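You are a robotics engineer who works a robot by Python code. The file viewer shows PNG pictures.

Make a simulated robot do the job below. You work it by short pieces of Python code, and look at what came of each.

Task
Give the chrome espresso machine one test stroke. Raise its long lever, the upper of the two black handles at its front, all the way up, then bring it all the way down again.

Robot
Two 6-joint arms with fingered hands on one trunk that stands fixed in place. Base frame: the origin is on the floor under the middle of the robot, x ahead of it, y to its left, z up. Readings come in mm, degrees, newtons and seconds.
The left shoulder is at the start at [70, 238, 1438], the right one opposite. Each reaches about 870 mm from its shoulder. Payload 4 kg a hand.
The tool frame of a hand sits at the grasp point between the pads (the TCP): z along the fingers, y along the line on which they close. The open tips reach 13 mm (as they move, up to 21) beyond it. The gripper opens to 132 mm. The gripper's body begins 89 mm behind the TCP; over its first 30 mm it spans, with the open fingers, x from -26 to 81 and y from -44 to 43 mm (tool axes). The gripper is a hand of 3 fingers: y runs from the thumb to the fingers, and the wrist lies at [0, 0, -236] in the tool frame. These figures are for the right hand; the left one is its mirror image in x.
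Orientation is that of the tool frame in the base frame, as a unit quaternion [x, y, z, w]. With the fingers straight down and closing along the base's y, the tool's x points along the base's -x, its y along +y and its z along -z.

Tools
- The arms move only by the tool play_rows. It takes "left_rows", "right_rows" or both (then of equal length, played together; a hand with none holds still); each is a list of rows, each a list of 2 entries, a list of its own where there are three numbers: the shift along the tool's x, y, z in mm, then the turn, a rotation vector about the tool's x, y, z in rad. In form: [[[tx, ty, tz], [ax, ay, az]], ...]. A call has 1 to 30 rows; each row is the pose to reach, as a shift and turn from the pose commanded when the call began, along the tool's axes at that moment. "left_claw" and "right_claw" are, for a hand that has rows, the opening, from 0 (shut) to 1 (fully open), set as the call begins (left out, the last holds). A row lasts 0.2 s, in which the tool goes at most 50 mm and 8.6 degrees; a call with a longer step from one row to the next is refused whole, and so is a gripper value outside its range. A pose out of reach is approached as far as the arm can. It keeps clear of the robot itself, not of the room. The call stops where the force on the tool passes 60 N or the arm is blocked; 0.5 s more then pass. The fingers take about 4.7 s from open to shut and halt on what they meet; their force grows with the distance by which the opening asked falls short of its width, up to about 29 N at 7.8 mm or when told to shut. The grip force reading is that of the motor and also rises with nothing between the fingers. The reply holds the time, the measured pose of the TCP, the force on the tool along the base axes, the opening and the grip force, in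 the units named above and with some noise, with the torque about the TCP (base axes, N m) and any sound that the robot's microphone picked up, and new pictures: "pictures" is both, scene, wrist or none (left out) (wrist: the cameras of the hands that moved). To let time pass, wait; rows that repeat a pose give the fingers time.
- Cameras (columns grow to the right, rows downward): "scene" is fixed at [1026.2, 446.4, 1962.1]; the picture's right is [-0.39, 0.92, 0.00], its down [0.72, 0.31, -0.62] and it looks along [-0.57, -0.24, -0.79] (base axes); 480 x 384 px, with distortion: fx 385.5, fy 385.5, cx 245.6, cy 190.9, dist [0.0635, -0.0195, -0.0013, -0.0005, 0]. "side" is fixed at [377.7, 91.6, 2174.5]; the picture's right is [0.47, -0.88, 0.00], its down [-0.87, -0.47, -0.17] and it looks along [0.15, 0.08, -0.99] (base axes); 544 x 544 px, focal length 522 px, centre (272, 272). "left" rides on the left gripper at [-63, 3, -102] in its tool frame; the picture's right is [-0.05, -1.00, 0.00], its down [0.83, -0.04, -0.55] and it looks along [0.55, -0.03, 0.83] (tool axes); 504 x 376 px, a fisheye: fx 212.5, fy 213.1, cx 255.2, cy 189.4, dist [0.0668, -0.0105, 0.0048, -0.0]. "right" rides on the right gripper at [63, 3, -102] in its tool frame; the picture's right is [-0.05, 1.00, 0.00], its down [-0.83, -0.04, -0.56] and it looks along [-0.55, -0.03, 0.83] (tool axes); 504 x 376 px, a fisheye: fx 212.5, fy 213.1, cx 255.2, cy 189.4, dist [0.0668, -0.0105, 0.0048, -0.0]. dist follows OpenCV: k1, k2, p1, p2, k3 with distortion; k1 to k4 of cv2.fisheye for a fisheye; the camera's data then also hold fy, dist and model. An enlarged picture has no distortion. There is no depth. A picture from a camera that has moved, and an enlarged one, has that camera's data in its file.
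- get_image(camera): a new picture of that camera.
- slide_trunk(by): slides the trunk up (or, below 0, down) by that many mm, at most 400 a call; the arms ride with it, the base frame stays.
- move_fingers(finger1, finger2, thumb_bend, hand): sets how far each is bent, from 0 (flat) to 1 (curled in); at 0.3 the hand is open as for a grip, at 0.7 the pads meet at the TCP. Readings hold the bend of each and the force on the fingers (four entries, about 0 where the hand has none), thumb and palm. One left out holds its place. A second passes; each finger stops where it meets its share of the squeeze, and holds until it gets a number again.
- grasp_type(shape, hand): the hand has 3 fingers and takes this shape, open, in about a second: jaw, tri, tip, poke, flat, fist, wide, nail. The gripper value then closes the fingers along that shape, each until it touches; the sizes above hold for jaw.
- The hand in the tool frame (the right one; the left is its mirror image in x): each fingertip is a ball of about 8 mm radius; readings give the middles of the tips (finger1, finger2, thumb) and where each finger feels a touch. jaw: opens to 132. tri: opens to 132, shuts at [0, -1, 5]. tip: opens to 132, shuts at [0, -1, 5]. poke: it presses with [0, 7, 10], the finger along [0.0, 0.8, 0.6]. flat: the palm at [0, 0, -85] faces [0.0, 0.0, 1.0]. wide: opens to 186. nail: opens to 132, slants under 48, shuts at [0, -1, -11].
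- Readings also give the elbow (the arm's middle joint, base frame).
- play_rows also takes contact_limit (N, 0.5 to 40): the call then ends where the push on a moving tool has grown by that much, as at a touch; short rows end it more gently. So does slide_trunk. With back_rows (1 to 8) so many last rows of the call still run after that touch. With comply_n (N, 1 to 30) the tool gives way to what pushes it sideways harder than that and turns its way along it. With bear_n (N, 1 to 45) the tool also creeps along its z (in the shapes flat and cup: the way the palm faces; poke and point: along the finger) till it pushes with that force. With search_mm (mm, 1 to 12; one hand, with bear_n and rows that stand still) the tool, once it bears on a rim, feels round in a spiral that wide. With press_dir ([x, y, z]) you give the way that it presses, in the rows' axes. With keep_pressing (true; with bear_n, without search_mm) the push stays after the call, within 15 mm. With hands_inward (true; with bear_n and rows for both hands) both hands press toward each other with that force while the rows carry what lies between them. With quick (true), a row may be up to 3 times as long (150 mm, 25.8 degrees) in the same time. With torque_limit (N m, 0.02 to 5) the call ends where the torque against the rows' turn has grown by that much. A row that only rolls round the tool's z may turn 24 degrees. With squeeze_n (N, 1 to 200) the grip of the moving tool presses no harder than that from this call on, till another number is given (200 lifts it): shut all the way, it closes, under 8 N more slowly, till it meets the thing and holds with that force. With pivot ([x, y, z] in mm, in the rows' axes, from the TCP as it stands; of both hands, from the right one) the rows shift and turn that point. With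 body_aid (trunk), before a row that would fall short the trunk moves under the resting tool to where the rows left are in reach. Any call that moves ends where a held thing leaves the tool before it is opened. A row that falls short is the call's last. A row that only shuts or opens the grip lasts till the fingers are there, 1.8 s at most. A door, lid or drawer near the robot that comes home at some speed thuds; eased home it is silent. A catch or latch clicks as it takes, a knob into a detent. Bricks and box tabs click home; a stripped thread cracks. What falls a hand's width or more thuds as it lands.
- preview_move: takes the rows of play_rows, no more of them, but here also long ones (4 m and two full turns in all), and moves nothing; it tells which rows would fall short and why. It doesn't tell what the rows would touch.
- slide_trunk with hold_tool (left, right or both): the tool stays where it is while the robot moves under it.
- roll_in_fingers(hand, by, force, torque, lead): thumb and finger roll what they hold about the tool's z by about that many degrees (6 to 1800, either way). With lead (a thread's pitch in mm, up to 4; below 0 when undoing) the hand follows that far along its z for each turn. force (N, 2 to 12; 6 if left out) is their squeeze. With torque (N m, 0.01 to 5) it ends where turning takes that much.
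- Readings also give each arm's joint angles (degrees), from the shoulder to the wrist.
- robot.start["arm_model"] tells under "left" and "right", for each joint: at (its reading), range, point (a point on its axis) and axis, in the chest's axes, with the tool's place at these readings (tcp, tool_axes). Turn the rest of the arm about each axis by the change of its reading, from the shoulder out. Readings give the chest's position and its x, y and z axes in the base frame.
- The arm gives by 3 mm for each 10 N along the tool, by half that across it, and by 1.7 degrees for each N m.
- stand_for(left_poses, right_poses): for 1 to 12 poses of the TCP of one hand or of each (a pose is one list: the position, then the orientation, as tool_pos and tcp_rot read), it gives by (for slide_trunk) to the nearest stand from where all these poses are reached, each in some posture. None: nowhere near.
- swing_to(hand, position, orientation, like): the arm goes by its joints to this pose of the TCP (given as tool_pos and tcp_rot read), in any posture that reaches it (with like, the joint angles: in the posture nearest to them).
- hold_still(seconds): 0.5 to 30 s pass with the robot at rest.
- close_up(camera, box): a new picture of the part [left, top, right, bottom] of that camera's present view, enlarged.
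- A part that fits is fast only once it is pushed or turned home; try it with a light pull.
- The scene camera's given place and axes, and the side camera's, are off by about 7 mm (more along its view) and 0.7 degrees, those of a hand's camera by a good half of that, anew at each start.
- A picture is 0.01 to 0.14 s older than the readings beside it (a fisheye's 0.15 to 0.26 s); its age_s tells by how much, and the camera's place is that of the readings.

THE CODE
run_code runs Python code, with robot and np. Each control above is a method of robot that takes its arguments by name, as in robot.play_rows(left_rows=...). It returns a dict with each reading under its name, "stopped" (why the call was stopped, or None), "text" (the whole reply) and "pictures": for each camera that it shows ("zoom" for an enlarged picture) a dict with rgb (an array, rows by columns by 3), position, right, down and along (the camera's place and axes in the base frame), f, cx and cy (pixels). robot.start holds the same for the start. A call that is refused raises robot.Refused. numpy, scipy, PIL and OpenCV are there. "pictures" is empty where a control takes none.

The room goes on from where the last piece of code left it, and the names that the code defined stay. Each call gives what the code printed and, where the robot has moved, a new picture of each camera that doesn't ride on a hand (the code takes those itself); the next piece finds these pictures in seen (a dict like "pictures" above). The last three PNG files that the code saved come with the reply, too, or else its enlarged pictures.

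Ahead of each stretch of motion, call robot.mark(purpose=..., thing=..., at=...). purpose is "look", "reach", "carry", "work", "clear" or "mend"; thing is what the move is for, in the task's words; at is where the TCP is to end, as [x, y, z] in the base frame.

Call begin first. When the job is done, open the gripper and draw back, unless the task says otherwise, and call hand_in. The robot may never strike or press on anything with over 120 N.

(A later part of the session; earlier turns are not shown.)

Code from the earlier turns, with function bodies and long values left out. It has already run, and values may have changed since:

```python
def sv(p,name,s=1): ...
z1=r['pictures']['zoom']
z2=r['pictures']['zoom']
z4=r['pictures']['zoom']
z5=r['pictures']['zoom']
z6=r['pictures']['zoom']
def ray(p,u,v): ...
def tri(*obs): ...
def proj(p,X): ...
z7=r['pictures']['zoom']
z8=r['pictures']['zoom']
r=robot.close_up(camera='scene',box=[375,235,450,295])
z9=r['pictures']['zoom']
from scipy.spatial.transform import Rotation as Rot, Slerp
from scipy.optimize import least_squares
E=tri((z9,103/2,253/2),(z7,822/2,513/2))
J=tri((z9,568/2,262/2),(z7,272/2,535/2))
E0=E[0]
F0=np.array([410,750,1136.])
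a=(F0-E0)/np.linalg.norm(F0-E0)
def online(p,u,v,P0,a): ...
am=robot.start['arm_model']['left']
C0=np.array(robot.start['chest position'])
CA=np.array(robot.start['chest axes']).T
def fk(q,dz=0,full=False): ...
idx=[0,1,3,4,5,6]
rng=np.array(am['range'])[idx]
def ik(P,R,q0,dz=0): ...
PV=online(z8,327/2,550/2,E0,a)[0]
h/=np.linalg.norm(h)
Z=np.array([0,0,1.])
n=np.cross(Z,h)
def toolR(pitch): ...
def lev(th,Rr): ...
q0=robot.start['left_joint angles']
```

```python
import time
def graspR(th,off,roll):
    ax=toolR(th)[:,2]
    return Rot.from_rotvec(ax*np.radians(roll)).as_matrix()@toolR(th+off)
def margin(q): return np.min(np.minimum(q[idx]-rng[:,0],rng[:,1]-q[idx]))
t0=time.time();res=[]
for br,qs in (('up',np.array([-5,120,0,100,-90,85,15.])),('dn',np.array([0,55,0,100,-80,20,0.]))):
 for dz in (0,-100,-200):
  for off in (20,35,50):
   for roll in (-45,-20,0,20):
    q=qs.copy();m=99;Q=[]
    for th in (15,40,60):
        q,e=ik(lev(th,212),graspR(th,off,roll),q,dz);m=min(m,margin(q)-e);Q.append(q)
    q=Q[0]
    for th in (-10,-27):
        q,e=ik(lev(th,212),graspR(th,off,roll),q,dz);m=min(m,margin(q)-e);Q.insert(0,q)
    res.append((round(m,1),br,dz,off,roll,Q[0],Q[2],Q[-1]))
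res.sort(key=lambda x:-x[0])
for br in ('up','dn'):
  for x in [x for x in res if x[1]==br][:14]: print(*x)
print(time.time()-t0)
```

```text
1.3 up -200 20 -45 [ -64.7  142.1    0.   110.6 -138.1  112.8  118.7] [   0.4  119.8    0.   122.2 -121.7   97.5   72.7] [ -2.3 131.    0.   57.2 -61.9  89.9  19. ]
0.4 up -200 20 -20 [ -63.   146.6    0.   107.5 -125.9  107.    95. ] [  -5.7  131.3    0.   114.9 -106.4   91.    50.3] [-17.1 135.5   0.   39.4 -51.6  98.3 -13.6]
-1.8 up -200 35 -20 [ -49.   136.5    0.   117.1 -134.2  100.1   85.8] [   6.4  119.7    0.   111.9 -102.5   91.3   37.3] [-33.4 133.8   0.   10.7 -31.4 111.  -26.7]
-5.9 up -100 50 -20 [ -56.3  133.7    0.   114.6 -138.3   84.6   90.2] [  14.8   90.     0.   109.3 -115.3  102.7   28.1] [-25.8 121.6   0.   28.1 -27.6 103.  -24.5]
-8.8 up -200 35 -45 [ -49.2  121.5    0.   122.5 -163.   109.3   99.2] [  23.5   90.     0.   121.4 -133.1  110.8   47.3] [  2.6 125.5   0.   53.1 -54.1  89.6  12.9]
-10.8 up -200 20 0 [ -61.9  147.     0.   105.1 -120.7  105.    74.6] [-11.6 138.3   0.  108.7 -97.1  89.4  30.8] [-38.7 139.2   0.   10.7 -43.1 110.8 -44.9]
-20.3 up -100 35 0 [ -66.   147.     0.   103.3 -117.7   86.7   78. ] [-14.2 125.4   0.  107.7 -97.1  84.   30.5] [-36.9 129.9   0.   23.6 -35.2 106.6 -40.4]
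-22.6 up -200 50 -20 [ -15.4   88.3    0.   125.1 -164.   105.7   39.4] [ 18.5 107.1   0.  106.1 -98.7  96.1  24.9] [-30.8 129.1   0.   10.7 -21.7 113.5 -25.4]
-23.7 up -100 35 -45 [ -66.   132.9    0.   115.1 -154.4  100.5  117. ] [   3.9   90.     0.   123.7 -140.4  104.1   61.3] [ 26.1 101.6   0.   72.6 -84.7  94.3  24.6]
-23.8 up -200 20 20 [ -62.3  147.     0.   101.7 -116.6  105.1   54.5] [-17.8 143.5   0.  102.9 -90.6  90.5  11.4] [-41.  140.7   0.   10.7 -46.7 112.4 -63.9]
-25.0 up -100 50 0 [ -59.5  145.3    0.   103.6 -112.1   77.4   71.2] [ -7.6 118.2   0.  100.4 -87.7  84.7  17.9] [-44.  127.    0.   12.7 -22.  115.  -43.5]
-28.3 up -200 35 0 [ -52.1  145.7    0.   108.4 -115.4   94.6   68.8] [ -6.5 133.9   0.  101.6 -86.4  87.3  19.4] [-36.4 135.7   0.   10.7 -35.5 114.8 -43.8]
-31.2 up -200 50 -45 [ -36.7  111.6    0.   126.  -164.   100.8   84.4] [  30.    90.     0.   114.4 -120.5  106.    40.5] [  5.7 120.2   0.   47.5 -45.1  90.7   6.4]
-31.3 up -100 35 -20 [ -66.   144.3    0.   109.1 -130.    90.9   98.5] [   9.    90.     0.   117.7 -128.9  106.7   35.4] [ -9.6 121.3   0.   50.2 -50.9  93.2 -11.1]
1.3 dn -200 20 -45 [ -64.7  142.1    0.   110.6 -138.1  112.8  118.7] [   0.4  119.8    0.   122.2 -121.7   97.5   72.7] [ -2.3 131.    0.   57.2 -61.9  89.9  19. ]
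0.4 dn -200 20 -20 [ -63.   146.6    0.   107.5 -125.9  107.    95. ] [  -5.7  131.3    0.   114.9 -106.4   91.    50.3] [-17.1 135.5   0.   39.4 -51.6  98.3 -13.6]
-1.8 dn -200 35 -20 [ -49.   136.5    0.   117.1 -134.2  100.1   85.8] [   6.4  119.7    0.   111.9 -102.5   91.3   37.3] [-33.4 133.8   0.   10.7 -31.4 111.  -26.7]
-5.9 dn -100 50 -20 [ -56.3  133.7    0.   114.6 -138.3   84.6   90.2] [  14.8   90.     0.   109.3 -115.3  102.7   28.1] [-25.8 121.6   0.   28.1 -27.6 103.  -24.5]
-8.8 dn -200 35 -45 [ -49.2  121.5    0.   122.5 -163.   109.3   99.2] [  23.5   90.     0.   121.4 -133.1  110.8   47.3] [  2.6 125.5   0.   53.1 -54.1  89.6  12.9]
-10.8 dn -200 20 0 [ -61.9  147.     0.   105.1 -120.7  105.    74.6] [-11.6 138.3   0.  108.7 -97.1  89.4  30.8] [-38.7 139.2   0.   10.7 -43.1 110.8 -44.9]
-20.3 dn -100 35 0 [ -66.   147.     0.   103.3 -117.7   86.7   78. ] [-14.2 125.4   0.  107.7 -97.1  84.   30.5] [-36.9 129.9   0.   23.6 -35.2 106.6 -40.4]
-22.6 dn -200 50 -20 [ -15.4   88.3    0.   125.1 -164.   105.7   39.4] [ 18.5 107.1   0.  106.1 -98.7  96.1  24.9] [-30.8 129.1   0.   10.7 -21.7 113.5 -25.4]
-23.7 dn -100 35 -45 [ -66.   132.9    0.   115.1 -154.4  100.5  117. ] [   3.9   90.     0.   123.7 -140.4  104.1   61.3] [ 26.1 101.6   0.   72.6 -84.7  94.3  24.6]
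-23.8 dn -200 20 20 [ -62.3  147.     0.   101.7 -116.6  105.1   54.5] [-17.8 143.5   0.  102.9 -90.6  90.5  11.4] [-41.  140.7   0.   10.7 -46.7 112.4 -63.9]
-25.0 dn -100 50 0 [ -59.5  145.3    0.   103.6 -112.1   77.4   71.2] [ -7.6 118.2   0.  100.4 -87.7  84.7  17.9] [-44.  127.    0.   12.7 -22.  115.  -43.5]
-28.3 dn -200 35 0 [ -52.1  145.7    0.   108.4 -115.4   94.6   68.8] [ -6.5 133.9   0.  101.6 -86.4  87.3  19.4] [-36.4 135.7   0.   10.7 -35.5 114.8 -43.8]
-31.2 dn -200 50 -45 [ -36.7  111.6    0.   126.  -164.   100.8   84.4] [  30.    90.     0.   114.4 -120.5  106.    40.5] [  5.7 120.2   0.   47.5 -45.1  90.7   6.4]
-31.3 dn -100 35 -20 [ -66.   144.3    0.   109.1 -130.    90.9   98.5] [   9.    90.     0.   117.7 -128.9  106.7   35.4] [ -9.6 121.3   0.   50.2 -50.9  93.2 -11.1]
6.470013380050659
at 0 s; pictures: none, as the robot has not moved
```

```python
AX=[np.array(x)/max(np.linalg.norm(x),1e-9) for x in am['axis']]; PT=[np.array(x) for x in am['point']]
def rm(ax,deg):
    t=np.radians(deg);K=np.array([[0,-ax[2],ax[1]],[ax[2],0,-ax[0]],[-ax[1],ax[0],0]]);return np.eye(3)+np.sin(t)*K+(1-np.cos(t))*K@K
def sp1(w,u,v):
    u=u-w*(w@u);v=v-w*(w@v);return np.degrees(np.arctan2(w@np.cross(u,v),u@v))
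def sp2(w1,w2,u,v):
    c=w1@w2;al=(c*(w2@u)-w1@v)/(c*c-1);be=(c*(w1@v)-w2@u)/(c*c-1);x=np.cross(w1,w2)
    g2=(u@u-al*al-be*be-2*al*be*c)/(x@x)
    if g2<0:return []
    out=[]
    for g in (np.sqrt(g2),-np.sqrt(g2)):
        z=al*w1+be*w2+g*x;out.append((sp1(w1,z,v),sp1(w2,u,z)))
    return out
wrap=lambda x:(x+180)%360-180
AT=np.array(am['at']);S=PT[1];W0=PT[5];RT0=np.array(am['tool_axes']).T;wt=RT0.T@(W0-np.array(am['tcp']))
eg=np.linspace(11,150,600);dg=np.array([np.linalg.norm(rm(AX[3],e-AT[3])@(W0-PT[3])+PT[3]-S) for e in eg])
def ikall(P,R,dz=0):
    W=CA.T@(P+R@wt-C0-[0,0,dz])-S;d=np.linalg.norm(W)
    if d>dg[0] or d<dg[-1]:return {}
    e=np.interp(-d,-dg,eg);R3=rm(AX[3],e-AT[3]);u=R3@(W0-PT[3])+PT[3]-S;out={}
    for d0,d1 in sp2(AX[0],AX[1],u*d/np.linalg.norm(u),W):
        Rw=(rm(AX[0],d0)@rm(AX[1],d1)@R3).T@CA.T@R@RT0.T
        for d4,d5 in sp2(AX[4],AX[5],AX[6],Rw@AX[6]):
            R6=(rm(AX[4],d4)@rm(AX[5],d5)).T@Rw;d6=sp1(AX[6],AX[5],R6@AX[5])
            q=wrap(AT+[d0,d1,0,e-AT[3],d4,d5,d6]);out[('up' if q[1]>90 else 'dn','+' if q[5]>0 else '-')]=q
    return out
res=[];t0=time.time()
ths=(-27,-5,15,35,58)
for dz in (50,0,-80,-160,-240,-320):
  for off in (-90,-70,-50,-30,0,15,30,50,70,90):
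    for roll in range(-180,180,15):
        sols=[ikall(lev(th,210),graspR(th,off,roll),dz) for th in ths]
        for k in sols[0]:
            if all(k in s for s in sols):
                Q=np.array([s[k] for s in sols])
                if np.abs(np.diff(Q,axis=0)).max()>70: continue
                m=min(min(margin(q),abs(q[1]-90)) for q in Q)
                res.append((round(m,1),k,dz,off,roll,Q[0].round(),Q[2].round(),Q[-1].round()))
res.sort(key=lambda x:-x[0])
for k in (('up','+'),('up','-'),('dn','+'),('dn','-')):
  for x in [x for x in res if x[1]==k][:14]: print(*x)
print(time.time()-t0)
```

```text
up', '+') -240 15 -15 [ -59.  145.    0.  107. -126.  112.   86.] [  -7.  139.    0.  111. -102.   91.   44.] [-20. 140.   0.  35. -54. 100. -19.]
1.0 ('up', '+') -160 30 -15 [ -62.  146.    0.  108. -125.   98.   91.] [  -3.  121.    0.  114. -106.   91.   41.] [-16. 130.   0.  43. -48.  98. -18.]
0.8 ('up', '+') -240 15 -30 [ -59.  143.    0.  110. -132.  114.  100.] [  -4.  135.    0.  115. -108.   92.   59.] [-13. 139.   0.  45. -57.  96.  -1.]
-0.7 ('up', '+') -240 15 0 [ -60.  148.    0.  104. -121.  110.   72.] [-10. 142.   0. 108. -98.  91.  29.] [-29. 142.   0.  23. -51. 106. -39.]
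-1.9 ('up', '+') -240 15 -45 [ -60.  141.    0.  111. -138.  117.  114.] [  -2.  132.    0.  118. -114.   94.   74.] [ -7. 137.   0.  53. -62.  92.  18.]
-3.0 ('up', '+') -160 30 0 [ -64.  150.    0.  103. -114.   95.   75.] [-11. 131.   0. 107. -95.  87.  28.] [-33. 135.   0.  23. -41. 108. -40.]
-4.7 ('up', '+') -240 15 -60 [ -61.  139.    0.  111. -143.  120.  128.] [  -1.  128.    0.  121. -120.   97.   89.] [ -2. 136.   0.  60. -66.  89.  37.]
-5.2 ('up', '+') -160 -30 150 [ -63.  141.    0.  112. -136.  102.  -75.] [   9.  102.    0.  120. -124.  103. -133.] [  -2.  125.    0.   57.  -58.   91. -177.]
-5.4 ('up', '+') -240 0 -90 [ -71.  149.    0.   96. -124.  120.  164.] [ -17.  144.    0.  113. -109.   98.  129.] [-12. 141.   0.  56. -70.  94.  68.]
-5.4 ('up', '+') -240 0 -75 [ -71.  149.    0.   96. -124.  120.  149.] [ -17.  144.    0.  113. -109.   98.  114.] [-12. 141.   0.  56. -70.  94.  53.]
-5.4 ('up', '+') -240 0 -60 [ -71.  149.    0.   96. -124.  120.  134.] [ -17.  144.    0.  113. -109.   98.   99.] [-12. 141.   0.  56. -70.  94.  38.]
-5.4 ('up', '+') -240 0 -45 [ -71.  149.    0.   96. -124.  120.  119.] [ -17.  144.    0.  113. -109.   98.   84.] [-12. 141.   0.  56. -70.  94.  23.]
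6.2 ('up', '-') -240 -30 150 [ -44.  130.    0.  120.   35. -109.   88.] [  9. 123.   0. 114.  74. -92.  46.] [ -19.  136.    0.   28.  138. -102.  -11.]
3.2 ('up', '-') -160 -30 150 [ -63.  141.    0.  112.   44. -102.  105.] [   9.  102.    0.  120.   56. -103.   47.] [ -2. 125.   0.  57. 122. -91.   3.]
1.0 ('up', '-') -160 -30 165 [-62. 146.   0. 108.  55. -98.  91.] [ -3. 121.   0. 114.  74. -91.  41.] [-16. 130.   0.  43. 132. -98. -18.]
-1.9 ('up', '-') -240 15 -45 [ -60.  141.    0.  111.   42. -117.  -66.] [  -2.  132.    0.  118.   66.  -94. -106.] [  -7.  137.    0.   53.  118.  -92. -162.]
-3.0 ('up', '-') -160 -30 -180 [-64. 150.   0. 103.  66. -95.  75.] [-11. 131.   0. 107.  85. -87.  28.] [ -33.  135.    0.   23.  139. -108.  -39.]
-4.7 ('up', '-') -240 15 -60 [ -61.  139.    0.  111.   37. -120.  -52.] [ -1. 128.   0. 121.  60. -97. -91.] [  -2.  136.    0.   60.  114.  -89. -143.]
-5.2 ('up', '-') -160 30 -30 [ -63.  141.    0.  112.   44. -102.  -75.] [   9.  102.    0.  120.   56. -103. -133.] [  -2.  125.    0.   57.  122.  -91. -177.]
-5.4 ('up', '-') -240 0 -180 [ -71.  149.    0.   96.   56. -120.   74.] [-17. 144.   0. 113.  71. -98.  39.] [-12. 141.   0.  56. 110. -94. -22.]
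-5.4 ('up', '-') -240 0 -165 [ -71.  149.    0.   96.   56. -120.   59.] [-17. 144.   0. 113.  71. -98.  24.] [-12. 141.   0.  56. 110. -94. -37.]
-5.4 ('up', '-') -240 0 -150 [ -71.  149.    0.   96.   56. -120.   44.] [-17. 144.   0. 113.  71. -98.   9.] [-12. 141.   0.  56. 110. -94. -52.]
-5.4 ('up', '-') -240 0 -135 [ -71.  149.    0.   96.   56. -120.   29.] [-17. 144.   0. 113.  71. -98.  -6.] [-12. 141.   0.  56. 110. -94. -67.]
-5.4 ('up', '-') -240 0 -120 [ -71.  149.    0.   96.   56. -120.   14.] [-17. 144.   0. 113.  71. -98. -21.] [-12. 141.   0.  56. 110. -94. -82.]
-5.4 ('up', '-') -240 0 -105 [ -71.  149.    0.   96.   56. -120.   -1.] [-17. 144.   0. 113.  71. -98. -36.] [-12. 141.   0.  56. 110. -94. -97.]
-5.4 ('up', '-') -240 0 -90 [ -71.  149.    0.   96.   56. -120.  -16.] [-17. 144.   0. 113.  71. -98. -51.] [ -12.  141.    0.   56.  110.  -94. -112.]
16.4 ('dn', '+') -320 -50 0 [ 8. 45.  0. 69. 57. 95. 11.] [ 20.  46.   0. 112. 103.  87. -40.] [ 74.  38.   0.  89. 126.  99. -73.]
12.5 ('dn', '+') -320 -50 15 [-6. 52.  0. 81. 67. 89. -5.] [  8.  65.   0. 122. 124.  96. -45.] [ 71.  45.   0.  98. 144. 102. -84.]
12.2 ('dn', '+') -320 -50 -15 [ 20.  39.   0.  58.  53. 103.  26.] [ 29.  37.   0. 101.  90.  88. -28.] [ 79.  33.   0.  77. 110.  97. -59.]
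9.9 ('dn', '+') -320 -70 0 [ 18.  47.   0.  48.  39. 105.  24.] [  9.  56.   0. 104.  92.  85. -23.] [ 56.  47.   0.  99. 127.  88. -63.]
9.2 ('dn', '+') -240 -50 0 [ 15.  36.   0.  50.  50. 103.  22.] [ 11.  42.   0. 108.  97.  90. -30.] [ 56.  46.   0.  99. 136. 106. -62.]
6.9 ('dn', '+') -320 -30 -15 [11. 38.  0. 80. 71. 94. 12.] [ 38.  32.   0. 107. 103.  95. -42.] [ 95.  31.   0.  64. 116. 108. -60.]
6.3 ('dn', '+') -320 -30 -30 [18. 34.  0. 75. 69. 98. 26.] [ 44.  28.   0. 100.  96.  97. -27.] [101.  29.   0.  51. 108. 109. -41.]
6.1 ('dn', '+') -320 -30 0 [ 4. 42.  0. 86. 75. 90. -3.] [ 33.  37.   0. 114. 112.  95. -56.] [ 91.  33.   0.  73. 124. 109. -75.]
5.0 ('dn', '+') -320 -30 -45 [ 24.  32.   0.  71.  70. 102.  40.] [ 50.  26.   0.  93.  91. 101. -13.] [112.  27.   0.  30. 103. 110. -19.]
4.6 ('dn', '+') -240 -50 15 [ 1. 41.  0. 65. 55. 93.  6.] [ -0.  56.   0. 118. 113.  94. -38.] [ 50.  60.   0. 108. 159. 109. -64.]
4.1 ('dn', '+') -320 -50 -30 [ 32.  35.   0.  47.  53. 111.  41.] [ 39.  31.   0.  90.  80.  93. -15.] [ 87.  29.   0.  60.  98. 100. -42.]
4.0 ('dn', '+') -320 -30 15 [ -4.  47.   0.  93.  81.  88. -18.] [ 29.  45.   0. 121. 124.  98. -68.] [ 90.  36.   0.  79. 134. 111. -90.]
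4.0 ('dn', '+') -320 30 -165 [ -4.  47.   0.  93.  81.  88. 162.] [ 29.  45.   0. 121. 124.  98. 112.] [ 90.  36.   0.  79. 134. 111.  90.]
1.1 ('dn', '+') -320 -30 30 [-12.  54.   0. 101.  91.  88. -34.] [ 26.  55.   0. 126. 139. 104. -77.] [  90.   40.    0.   82.  144.  114. -103.]
16.4 ('dn', '-') -320 50 -180 [   8.   45.    0.   69. -123.  -95.   11.] [ 20.  46.   0. 112. -77. -87. -40.] [ 74.  38.   0.  89. -54. -99. -73.]
12.5 ('dn', '-') -320 50 -165 [  -6.   52.    0.   81. -113.  -89.   -5.] [  8.  65.   0. 122. -56. -96. -45.] [  71.   45.    0.   98.  -36. -102.  -83.]
12.2 ('dn', '-') -320 50 165 [  20.   39.    0.   58. -127. -103.   26.] [ 29.  37.   0. 101. -90. -88. -28.] [ 79.  33.   0.  77. -70. -97. -59.]
9.9 ('dn', '-') -320 70 -180 [  18.   47.    0.   48. -141. -105.   24.] [  9.  56.   0. 104. -88. -85. -23.] [ 56.  47.   0.  99. -53. -88. -63.]
9.2 ('dn', '-') -240 50 -180 [  15.   36.    0.   50. -130. -103.   22.] [ 11.  42.   0. 108. -83. -90. -30.] [  56.   46.    0.   99.  -44. -106.  -62.]
6.9 ('dn', '-') -320 30 165 [  11.   38.    0.   80. -109.  -94.   12.] [ 38.  32.   0. 107. -77. -95. -42.] [  95.   31.    0.   64.  -64. -108.  -60.]
6.3 ('dn', '-') -320 30 150 [  18.   34.    0.   75. -111.  -98.   26.] [ 44.  28.   0. 100. -84. -97. -27.] [ 101.   29.    0.   51.  -72. -109.  -41.]
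6.1 ('dn', '-') -240 50 -165 [   1.   41.    0.   65. -125.  -93.    6.] [ -0.  56.   0. 118. -67. -94. -38.] [  50.   60.    0.  108.  -21. -109.  -64.]
6.1 ('dn', '-') -320 30 -180 [   4.   42.    0.   86. -105.  -90.   -3.] [ 33.  37.   0. 114. -68. -95. -56.] [  91.   33.    0.   73.  -56. -109.  -75.]
5.0 ('dn', '-') -320 30 135 [  24.   32.    0.   71. -110. -102.   40.] [  50.   26.    0.   93.  -89. -101.  -13.] [ 112.   27.    0.   30.  -77. -110.  -19.]
4.3 ('dn', '-') -160 50 -165 [  14.   32.    0.   37. -135. -104.   20.] [ -4.  44.   0. 111. -78. -89. -30.] [  21.   84.    0.  114.    4. -111.  -28.]
4.1 ('dn', '-') -320 50 150 [  32.   35.    0.   47. -127. -111.   41.] [  39.   31.    0.   90. -100.  -93.  -15.] [  87.   29.    0.   60.  -82. -100.  -42.]
4.0 ('dn', '-') -320 -30 15 [ -4.  47.   0.  93. -99. -88. 162.] [ 29.  45.   0. 121. -56. -98. 112.] [  90.   36.    0.   79.  -46. -111.   90.]
4.0 ('dn', '-') -320 30 -165 [ -4.  47.   0.  93. -99. -88. -18.] [ 29.  45.   0. 121. -56. -98. -68.] [  90.   36.    0.   79.  -46. -111.  -90.]
3.3027470111846924
at 0 s; pictures: none, as the robot has not moved
```

```python
res=[];K=('up','+')
for top in (45,55):
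 res=[]
 for dz in range(-100,-320,-20):
  for off in range(20,60,5):
    for roll in range(-45,15,5):
        sols=[ikall(lev(th,212),graspR(th,off,roll),dz) for th in (-29,-15,0,15,30,top)]
        if all(K in s for s in sols):
            Q=np.array([s[K] for s in sols]); m=min(min(margin(q),abs(q[1]-90)-10,q[3]-20) for q in Q)
            res.append((round(m,1),dz,off,roll,Q[0].round(),Q[3].round(),Q[-1].round()))
 res.sort(key=lambda x:-x[0]); print(top)
 for x in res[:14]: print(*x)
# portafilter end in lever plane, bench edge
def onplane(p,u,v,P0,nn):
    o,d=ray(p,u,v);return o+d*((P0-o)@nn)/(d@nn)
print('pf end',onplane(z9,435/2,412/2,PV,n),'pf root',onplane(z9,862/2,515/2,PV,n))
print('bench edge',onplane(z1,125,105,np.array([0,0,912]),Z),onplane(z4,965/2,700/2,np.array([0,0,912]),Z))
print('boiler cap top',onplane(z4,368/2,772/2,PV,n))
print('handle dia',140/2/z9['f']*((E0-z9['position'])@z9['along']),113/2/z9['f']*((J[0]-z9['position'])@z9['along']))
```

```text
45
15.8 -200 45 -15 [ -42.  131.    0.  118. -134.   95.   75.] [  9. 118.   0. 105. -93.  90.  25.] [ -6. 130.   0.  55. -50.  96. -11.]
14.7 -220 45 -15 [ -38.  129.    0.  119. -134.   97.   71.] [  8. 122.   0. 103. -89.  89.  24.] [ -9. 132.   0.  50. -47.  98. -14.]
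14.4 -220 40 -20 [ -42.  130.    0.  120. -139.  101.   78.] [ 10. 120.   0. 108. -97.  90.  32.] [ -2. 131.   0.  60. -54.  93.  -4.]
14.3 -180 50 -10 [ -43.  133.    0.  115. -127.   89.   71.] [  6. 118.   0. 101. -88.  89.  20.] [-12. 129.   0.  49. -44.  99. -19.]
14.1 -220 50 -15 [ -32.  123.    0.  121. -136.   96.   64.] [ 10. 120.   0. 100. -86.  89.  20.] [-12. 132.   0.  44. -41. 101. -17.]
13.9 -200 40 -20 [ -47.  133.    0.  118. -138.   99.   83.] [  10.  116.    0.  110. -101.   92.   33.] [  1. 128.   0.  64. -58.  92.  -2.]
13.3 -220 40 -15 [ -43.  134.    0.  118. -133.   99.   76.] [  6. 125.   0. 105. -92.  88.  27.] [ -7. 133.   0.  55. -52.  96. -11.]
13.2 -240 45 -20 [ -31.  120.    0.  123. -143.  101.   66.] [ 12. 122.   0. 104. -91.  89.  26.] [ -6. 133.   0.  50. -47.  97. -10.]
12.9 -180 45 -15 [ -47.  134.    0.  117. -133.   93.   79.] [  9. 114.   0. 107. -97.  92.  27.] [ -4. 127.   0.  60. -53.  94.  -9.]
12.8 -200 50 -10 [ -39.  131.    0.  117. -128.   91.   67.] [  5. 122.   0.  99. -84.  88.  18.] [-15. 131.   0.  43. -41. 102. -21.]
12.8 -220 45 -10 [ -39.  133.    0.  117. -127.   95.   68.] [  4. 127.   0. 100. -84.  88.  19.] [-15. 134.   0.  44. -44. 102. -20.]
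12.7 -240 40 -20 [ -37.  127.    0.  121. -140.  102.   74.] [  9. 124.   0. 106. -93.  89.  30.] [ -5. 134.   0.  55. -51.  95.  -7.]
12.2 -160 50 -10 [ -47.  135.    0.  114. -127.   87.   74.] [  6. 114.   0. 103. -92.  91.  21.] [-10. 126.   0.  54. -47.  97. -16.]
12.2 -200 35 -25 [ -52.  135.    0.  117. -140.  103.   91.] [  10.  114.    0.  114. -108.   95.   41.] [  5. 127.   0.  72. -65.  90.   8.]
55
12.2 -200 35 -25 [ -52.  135.    0.  117. -140.  103.   91.] [  10.  114.    0.  114. -108.   95.   41.] [ -9. 131.   0.  46. -48.  96.  -8.]
12.0 -200 40 -20 [ -47.  133.    0.  118. -138.   99.   83.] [  10.  116.    0.  110. -101.   92.   33.] [-19. 132.   0.  32. -39. 103. -19.]
10.6 -220 35 -25 [ -47.  132.    0.  119. -142.  104.   87.] [  10.  119.    0.  113. -104.   92.   40.] [-13. 133.   0.  39. -45.  99. -11.]
10.6 -220 35 -20 [ -48.  135.    0.  117. -136.  102.   84.] [  7. 124.   0. 110. -99.  90.  36.] [-20. 135.   0.  31. -41. 103. -19.]
10.3 -180 40 -20 [ -51.  135.    0.  116. -136.   97.   87.] [  11.  110.    0.  112. -106.   95.   34.] [-14. 129.   0.  40. -43.  99. -15.]
9.5 -200 35 -20 [ -52.  137.    0.  116. -135.  101.   88.] [   6.  120.    0.  112. -102.   91.   37.] [-14. 132.   0.  40. -45. 100. -15.]
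8.8 -180 40 -15 [ -52.  138.    0.  114. -130.   95.   83.] [  6. 117.   0. 109. -99.  91.  31.] [-21. 131.   0.  32. -39. 104. -23.]
8.8 -220 30 -25 [ -52.  137.    0.  116. -138.  106.   92.] [   6.  123.    0.  114. -105.   91.   44.] [-11. 134.   0.  44. -50.  97.  -7.]
8.7 -200 30 -30 [ -57.  138.    0.  115. -140.  106.   99.] [   8.  115.    0.  118. -113.   96.   49.] [ -3. 130.   0.  55. -56.  92.   2.]
8.7 -240 35 -25 [ -42.  129.    0.  121. -144.  106.   82.] [  10.  123.    0.  111. -100.   90.   38.] [-19. 136.   0.  29. -40. 103. -15.]
8.6 -220 35 -30 [ -47.  129.    0.  120. -148.  106.   89.] [  14.  113.    0.  115. -110.   95.   43.] [ -7. 132.   0.  46. -48.  96.  -4.]
8.5 -160 45 -15 [ -51.  136.    0.  115. -132.   91.   82.] [  10.  109.    0.  109. -102.   95.   28.] [-22. 129.   0.  31. -35. 104. -24.]
8.5 -180 35 -25 [ -57.  138.    0.  115. -138.  101.   95.] [  11.  108.    0.  116. -113.   98.   41.] [ -5. 128.   0.  52. -52.  94.  -5.]
8.4 -240 30 -20 [ -48.  137.    0.  116. -135.  106.   84.] [  4. 130.   0. 110. -98.  89.  38.] [-21. 138.   0.  28. -43. 104. -19.]
pf end [ 418.   654.7 1026.2] pf root [ 411.1  736.9 1032.1]
bench edge [330.9 585.9 912. ] [463.2 590.6 912. ]
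boiler cap top [ 376.4 1151.3  972.9]
handle dia 28.92734028202857 22.244954852425092
at 0 s; pictures: none, as the robot has not moved
```

```python
OFF,ROLL,DZ=38,-20,-200
th0=-np.degrees(np.arcsin(a[2]))
RG=graspR(th0,OFF,ROLL); G=lev(th0,210)-RG[:,2]*8; PRE=G-RG[:,2]*60
print(G,PRE,RG*100)
def pose(r): return np.array(r['left_tool_pos'],float),Rot.from_quat(r['left_tcp_rot']).as_matrix()
def interp(P0,R0,P1,R1,N,bulge=np.zeros(3)):
    rv=Rot.from_matrix(R0.T@R1).as_rotvec();out=[]
    for i in range(1,N+1):
        u=i/N;s=0.35*u+0.65*(3*u*u-2*u**3)
        out.append((P0+(P1-P0)*s+4*s*(1-s)*np.array(bulge),R0@Rot.from_rotvec(rv*s).as_matrix()))
    return out
def rows(P0,R0,path): return [[(R0.T@(P-P0)).tolist(),Rot.from_matrix(R0.T@R).as_rotvec().tolist()] for P,R in path]
P0,R0=pose(robot.start);P0=P0+[0,0,DZ]
print(np.degrees(np.linalg.norm(Rot.from_matrix(R0.T@RG).as_rotvec())))
for P,R in interp(P0,R0,PRE,RG,24)[1::2]:
    q=ikall(P,R,DZ).get(K); print(P,q, None if q is None else fk(q,DZ,True)[2][3], P+R@wt)
```

```text
[ 420.5  604.2 1068.4] [ 412.7  545.6 1078.3] [[ 28.7 -94.9  13. ]
 [-19.8   7.4  97.8]
 [-93.7 -30.6 -16.6]]
121.63467779557872
[ 378.9  487.1 1215.9] [ 15.8 117.4   0.  104.3 -62.5  96.4 -74.1] [  59.1  522.  1388.4] [ 366.5  478.4 1451.7]
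[ 381.2  491.  1206.6] [ 23.5 107.7   0.  109.9 -73.5 100.9 -63.5] [  59.   542.9 1339.5] [ 350.1  467.6 1439.7]
[ 384.1  496.  1194.8] None None [ 331.7  451.8 1420.9]
[ 387.5  501.9 1181. ] None None [ 314.8  431.3 1394.4]
[ 391.2  508.3 1165.9] None None [ 302.8  407.6 1360.5]
[ 395.1  515.  1150.1] None None [ 298.2  382.9 1320.4]
[ 398.9  521.7 1134.4] None None [ 302.3  359.9 1276.9]
[ 402.7  528.2 1119.3] None None [ 314.3  341.1 1233.4]
[ 406.   534.  1105.5] [ -20.6  119.2    0.   138.8 -139.7  101.9   51.7] [ 153.6  517.4 1373.8] [ 331.8  327.6 1193.3]
[ 409.   539.1 1093.6] [ -33.8  138.     0.   134.1 -130.4   97.3   76.1] [ 228.   451.9 1419.4] [ 351.5  319.5 1159.4]
[ 411.2  543.  1084.4] [ -41.6  147.     0.   129.4 -123.7   95.8   88.6] [ 271.5  411.9 1419.3] [ 369.4  315.8 1133.8]
[ 412.7  545.6 1078.3] [ -46.   151.3    0.   125.8 -119.3   95.4   94.8] [ 293.4  391.6 1411.9] [ 382.1  314.6 1117.7]
at 0 s; pictures: none, as the robot has not moved
```

```python
up_n=-graspR(th0,0,ROLL)[:,0]
print(up_n*100)
qs=np.array(robot.start['left_joint angles'])
for name,PRE in (('rolled',G+up_n*60),('plane',G-toolR(th0)[:,0]*60),('mix',G+up_n*45-RG[:,2]*20)):
    q1=ikall(PRE,RG,DZ).get(K);print(name,PRE,q1, ikall(G,RG,DZ).get(K))
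PRE=G+up_n*45-RG[:,2]*20; q1=ikall(PRE,RG,DZ)[K]
for s in np.linspace(0,1,11):
    q=qs+(q1-qs)*s;P,R,pts=fk(q,DZ,True);print(round(s,1),P,'tips',P+R@[0,74,5],P+R@[0,-74,5],'elb',pts[3],'wr',pts[5])
r=robot.stand_for(left_poses=[list(P)+list(Rot.from_matrix(R).as_quat()) for P,R in [(PRE,RG)]+[(lev(t,210)-graspR(t,OFF,ROLL)[:,2]*8,graspR(t,OFF,ROLL)) for t in (-27,0,25,50)]]);print(r['text'])
```

```text
[-30.6 -44.6  84.1]
rolled [ 402.1  577.5 1118.8] [ -33.5  132.4    0.   128.5 -132.7  105.4   78.4] [ -44.8  134.4    0.   119.8 -134.6   99.    83.3]
plane [ 422.7  577.6 1122.1] [ -35.6  138.8    0.   124.7 -128.   100.    79.9] [ -44.8  134.4    0.   119.8 -134.6   99.    83.3]
mix [ 404.1  564.6 1109.5] [ -37.2  139.4    0.   128.5 -127.3  102.2   84.7] [ -44.8  134.4    0.   119.8 -134.6   99.    83.3]
0.0 [ 374.3  482.3 1224. ] tips [ 374.3  556.3 1218.9] [ 374.4  408.3 1219. ] elb [  62.6  511.2 1407.6] wr [ 373.8  482.5 1460.3]
0.1 [ 368.   503.1 1200.1] tips [ 348.9  574.3 1208.4] [ 386.   433.5 1181.9] elb [  76.3  505.8 1416.1] wr [ 390.1  465.3 1432.3]
0.2 [ 361.7  523.1 1181.9] tips [ 327.3  585.  1204. ] [ 394.4  464.4 1150.5] elb [  91.4  500.1 1423.2] wr [ 403.3  448.5 1402.2]
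0.3 [ 357.1  541.5 1168.7] tips [ 310.9  589.4 1201.6] [ 400.8  498.3 1127.3] elb [ 107.7  494.2 1428.9] wr [ 412.9  432.1 1370.6]
0.4 [ 355.   557.4 1159.5] tips [ 300.1  589.3 1197.8] [ 407.2  531.4 1113.6] elb [ 125.2  488.  1432.8] wr [ 418.8  416.1 1337.8]
0.5 [ 356.2  570.  1152.8] tips [ 294.5  587.  1190.2] [ 415.1  560.1 1108.9] elb [ 143.6  481.6 1434.9] wr [ 420.8  400.8 1304.5]
0.6 [ 360.9  578.6 1147.2] tips [ 293.6  584.3 1178. ] [ 425.6  581.  1111.1] elb [ 162.7  475.  1435. ] wr [ 418.9  386.  1271.2]
0.7 [ 368.8  582.6 1141.2] tips [ 297.3  582.3 1160.9] [ 438.4  591.9 1117.4] elb [ 182.3  468.1 1433. ] wr [ 413.1  371.9 1238.5]
0.8 [ 379.4  581.8 1133.6] tips [ 305.5  581.1 1139.5] [ 452.3  591.9 1124.6] elb [ 202.1  461.  1428.9] wr [ 403.5  358.4 1206.8]
0.9 [ 391.6  575.8 1123.2] tips [ 318.   579.3 1114.4] [ 465.2  582.  1129.8] elb [ 221.9  453.6 1422.6] wr [ 390.2  345.6 1176.8]
1.0 [ 404.1  564.6 1109.4] tips [ 334.5  574.9 1085.9] [ 475.   564.  1131.2] elb [ 241.4  446.1 1414. ] wr [ 373.6  333.6 1148.9]
by: -200.0
at 0 s; pictures: scene, side
```

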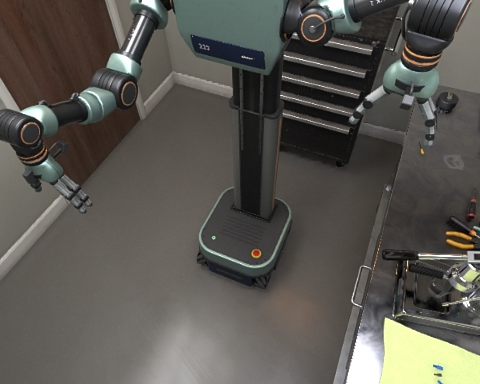

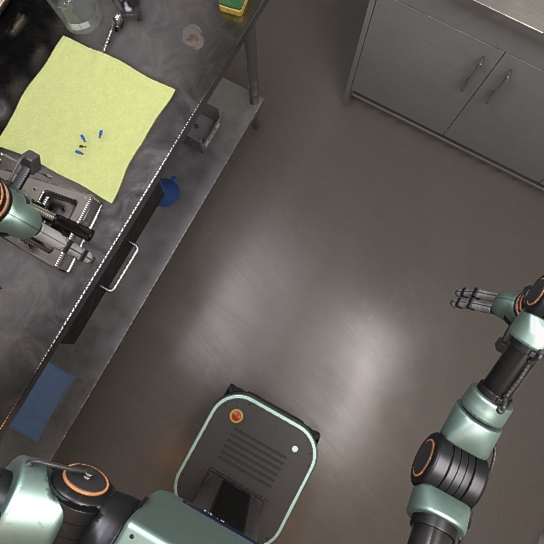

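```python
PRE=G+30*(up_n-toolR(th0)[:,0]); q1=ikall(PRE,RG,DZ)[K]
robot.mark(purpose='reach',thing='long lever of the espresso machine',at=PRE.tolist())
r=robot.slide_trunk(by=DZ); print(r['text'])
P0,R0=pose(r); qs=np.array(r['left_joint angles']); N=24
Pm,Rm=fk(qs,DZ); path=[]
for i in range(1,N+1):
    u=i/N;s=0.35*u+0.65*(3*u*u-2*u**3);P,R=fk(qs+(q1-qs)*s,DZ);path.append((P+(P0-Pm)*(1-s),Rot.from_matrix(R).as_matrix()))
path[-1]=(PRE,RG)
rw=rows(P0,R0,path)
pp=[(P0,R0)]+path
print(max(np.degrees(Rot.from_matrix(pp[i][1].T@pp[i+1][1]).magnitude()) for i in range(N)))
print(robot.preview_move(left_rows=rw)['text'])
```

```text
t: 3.0
left_tool_pos: [376.8, 484.4, 1222.6]
left_tcp_rot: [0.0, 1.0, 0.0, -0.001]
left_ft_force: [1.1, -0.6, -0.9]
left_torque: [-0.04, -0.01, 0.03]
left_grip_width: 132.0
left_finger_force: 0.1
left_shape: jaw
left_bend: [0.3, 0.3, 0.3]
left_finger forces: [0.1, 0.0, 0.0, 0.0, 0.1, 0.0]
left_fingertips: [[-11.8, 73.7, 4.4], [11.8, 74.6, 5.3], [0.0, -75.3, 4.0]]
left_joint angles: [12.7, 121.6, 0.0, 101.3, -56.7, 96.5, -80.3]
left_elbow: [62.0, 510.7, 1408.5]
right_tool_pos: [655.8, -237.1, 960.9]
right_tcp_rot: [0.0, 1.0, 0.0, -0.001]
right_ft_force: [0.2, 0.6, 0.5]
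right_torque: [-0.01, 0.01, -0.02]
right_grip_width: 131.9
right_finger_force: 0.3
right_shape: jaw
right_bend: [0.3, 0.3, 0.3]
right_finger forces: [0.0, 0.0, 0.1, 0.1, 0.0, 0.0]
right_fingertips: [[13.0, 74.2, 4.9], [-12.4, 74.2, 4.9], [0.6, -74.8, 3.7]]
right_joint angles: [57.4, 0.0, 0.0, 58.1, -0.1, -115.5, -90.1]
right_elbow: [358.5, -238.3, 1093.4]
trunk travel left (down, up): [-683.0, 257.0]
chest position: [3.1, 0.4, 1239.0]
chest axes: [[1.0, 0.0, -0.0024], [0.0, 1.0, -0.001], [0.0024, 0.001, 1.0]]
8.309057735830097
every row is in reach
left fingertips at the last pose, as now bent (base frame): [[338.0, 589.0, 1109.0], [345.0, 584.0, 1086.0], [483.0, 574.0, 1143.0]]
at 3 s; pictures: scene, side
```

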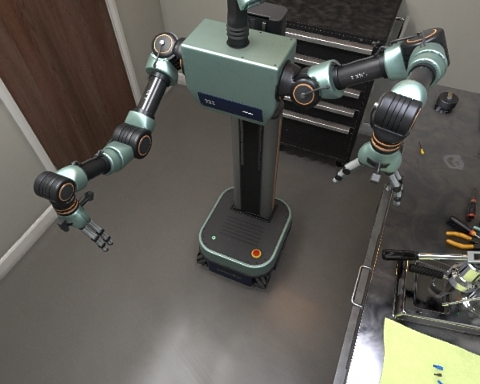

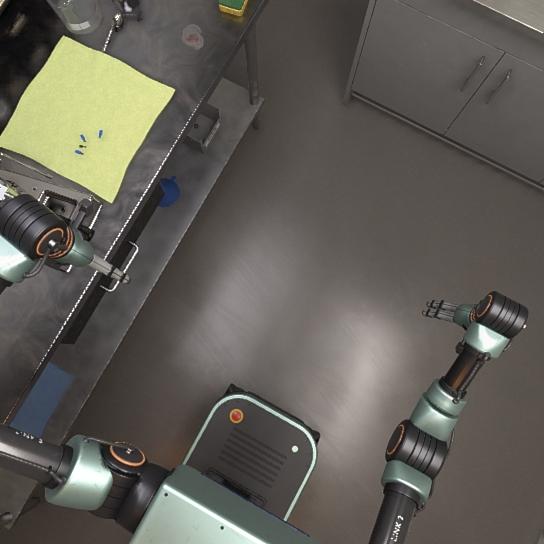

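```python
def fproj(p,X):
    d=np.array(X)-p['position'];x,y,z=d@p['right'],d@p['down'],d@p['along'];rr=np.hypot(x,y);t=np.arctan2(rr,z);k=p['dist']
    td=t*(1+k[0]*t**2+k[1]*t**4+k[2]*t**6+k[3]*t**8);return np.array([p['cx']+p['f']*td*x/rr,p['cy']+p['fy']*td*y/rr])
L1=robot.get_image(camera='left')['pictures']['left'];sv(L1,'a.png',2)
print(fproj(L1,E0)*2,fproj(L1,J[0])*2,fproj(L1,PV)*2)
c=fproj(L1,(E0+J[0])/2)
y1=robot.close_up(camera='left',box=[int(c[0]-45),int(c[1]-35),int(c[0]+45),int(c[1]+35)])['pictures']['zoom'];sv(y1,'b.png',2);print(proj(y1,E0)*2,proj(y1,J[0])*2)
```

```text
[360.1 144.6] [216.7 173. ] [ -1.6 251.5]
[908.5 574.8] [241.3 604.3]
at 3 s; pictures: a.png, b.png
```

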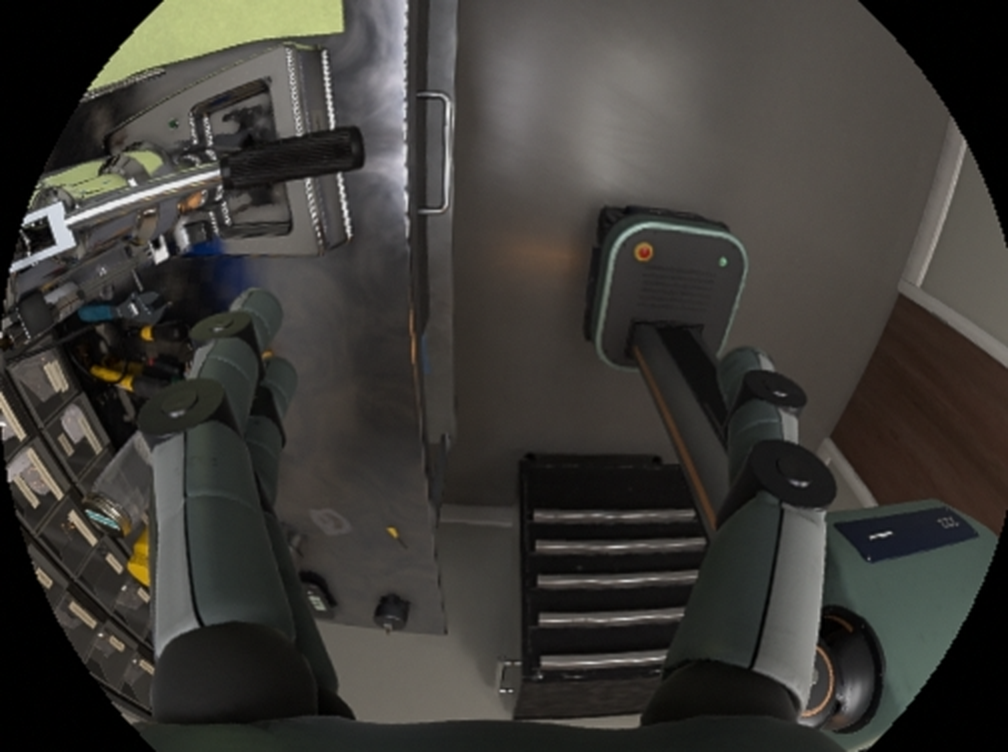

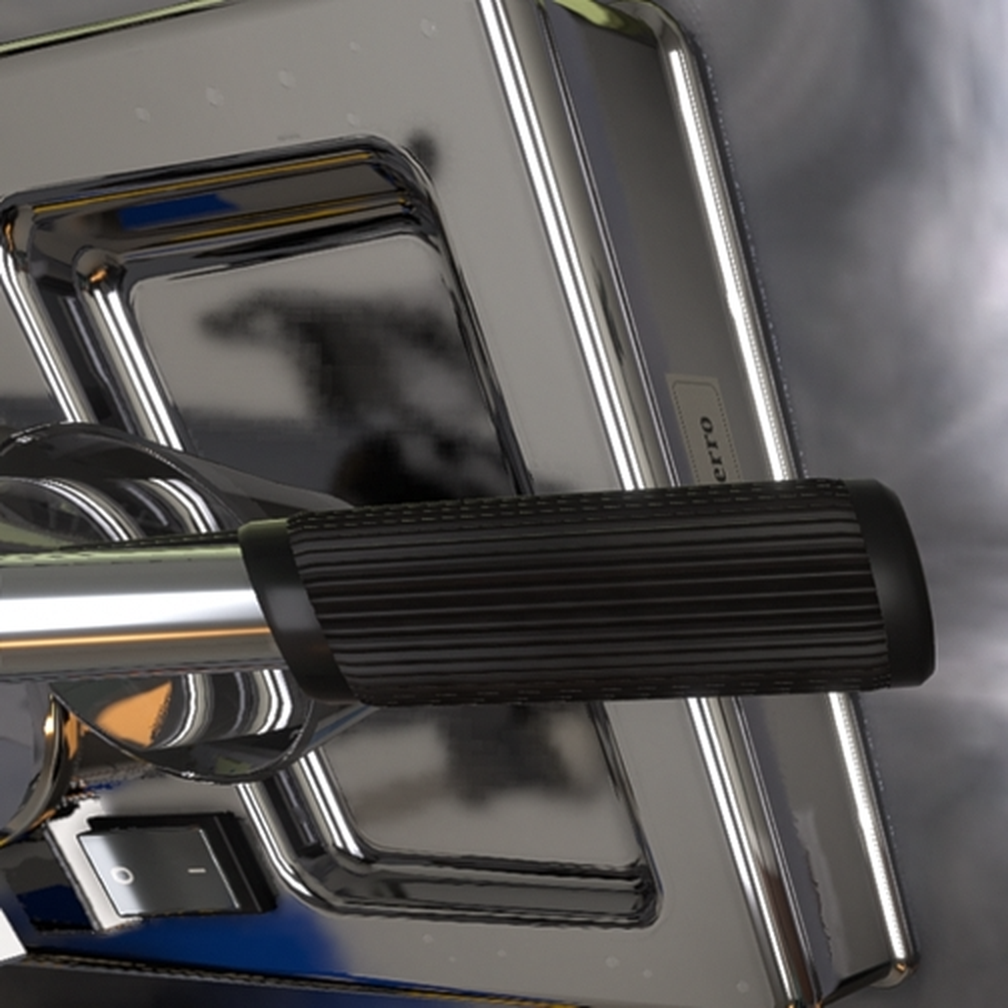

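```python
r=robot.play_rows(left_rows=rw,left_claw=0.55); print(r['text'])
CMD=(PRE.copy(),RG.copy())
L2=robot.get_image(camera='left')['pictures']['left'];sv(L2,'a.png',2)
print(fproj(L2,E0)*2,fproj(L2,J[0])*2,fproj(L2,PV)*2)
def zoomat(L,X,w):
    c=fproj(L,X);return robot.close_up(camera='left',box=[max(0,int(c[0]-w)),max(0,int(c[1]-w)),min(504,int(c[0]+w)),min(376,int(c[1]+w))])['pictures']['zoom']
y2=zoomat(L2,E0*0.6+J[0]*0.4,70);sv(y2,'b.png',2);print(proj(y2,E0)*2,proj(y2,J[0])*2)
y3=zoomat(L2,PV-a*25,35);sv(y3,'c.png',2);print(proj(y3,PV)*2)
```

```text
t: 8.9
left_tool_pos: [410.6, 577.2, 1120.1]
left_tcp_rot: [0.59, -0.487, -0.343, -0.545]
left_ft_force: [-0.3, -0.2, 0.5]
left_torque: [0.02, 0.02, -0.01]
left_grip_width: 71.9
left_finger_force: 0.0
left_shape: jaw
left_bend: [0.48, 0.48, 0.48]
left_finger forces: [0.0, 0.1, 0.1, 0.0, 0.0, 0.0]
left_fingertips: [[-12.5, 44.2, 4.5], [11.9, 43.9, 4.5], [0.2, -45.3, 3.8]]
left_joint angles: [-33.5, 135.0, 0.0, 127.7, -130.3, 103.6, 79.2]
left_elbow: [220.7, 461.9, 1409.7]
right_tool_pos: [656.2, -238.2, 960.6]
right_tcp_rot: [0.0, 1.0, 0.0, -0.001]
right_ft_force: [0.2, 0.3, -0.8]
right_torque: [0.03, -0.03, -0.03]
right_grip_width: 131.9
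right_finger_force: 0.0
right_shape: jaw
right_bend: [0.3, 0.3, 0.3]
right_finger forces: [0.0, 0.0, 0.0, 0.0, 0.1, 0.0]
right_fingertips: [[13.0, 74.2, 4.9], [-12.4, 74.2, 4.9], [0.6, -74.8, 3.7]]
right_joint angles: [57.2, 0.0, 0.0, 58.3, -0.1, -115.5, -90.0]
right_elbow: [358.6, -237.6, 1090.7]
left joints allow a turn about the tool's z of: [250.0, -90.0]
trunk travel left (down, up): [-683.0, 257.0]
chest position: [3.9, 2.0, 1237.3]
chest axes: [[1.0, 0.0, -0.0029], [0.0, 1.0, -0.0009], [0.0029, 0.0009, 1.0]]
[483.6 483.4] [496.4 289.8] [506.9  92.8]
[497.9 785.7] [542.  129.1]
[522.8 408.3]
at 9 s; pictures: scene, side, a.png, b.png, c.png
```

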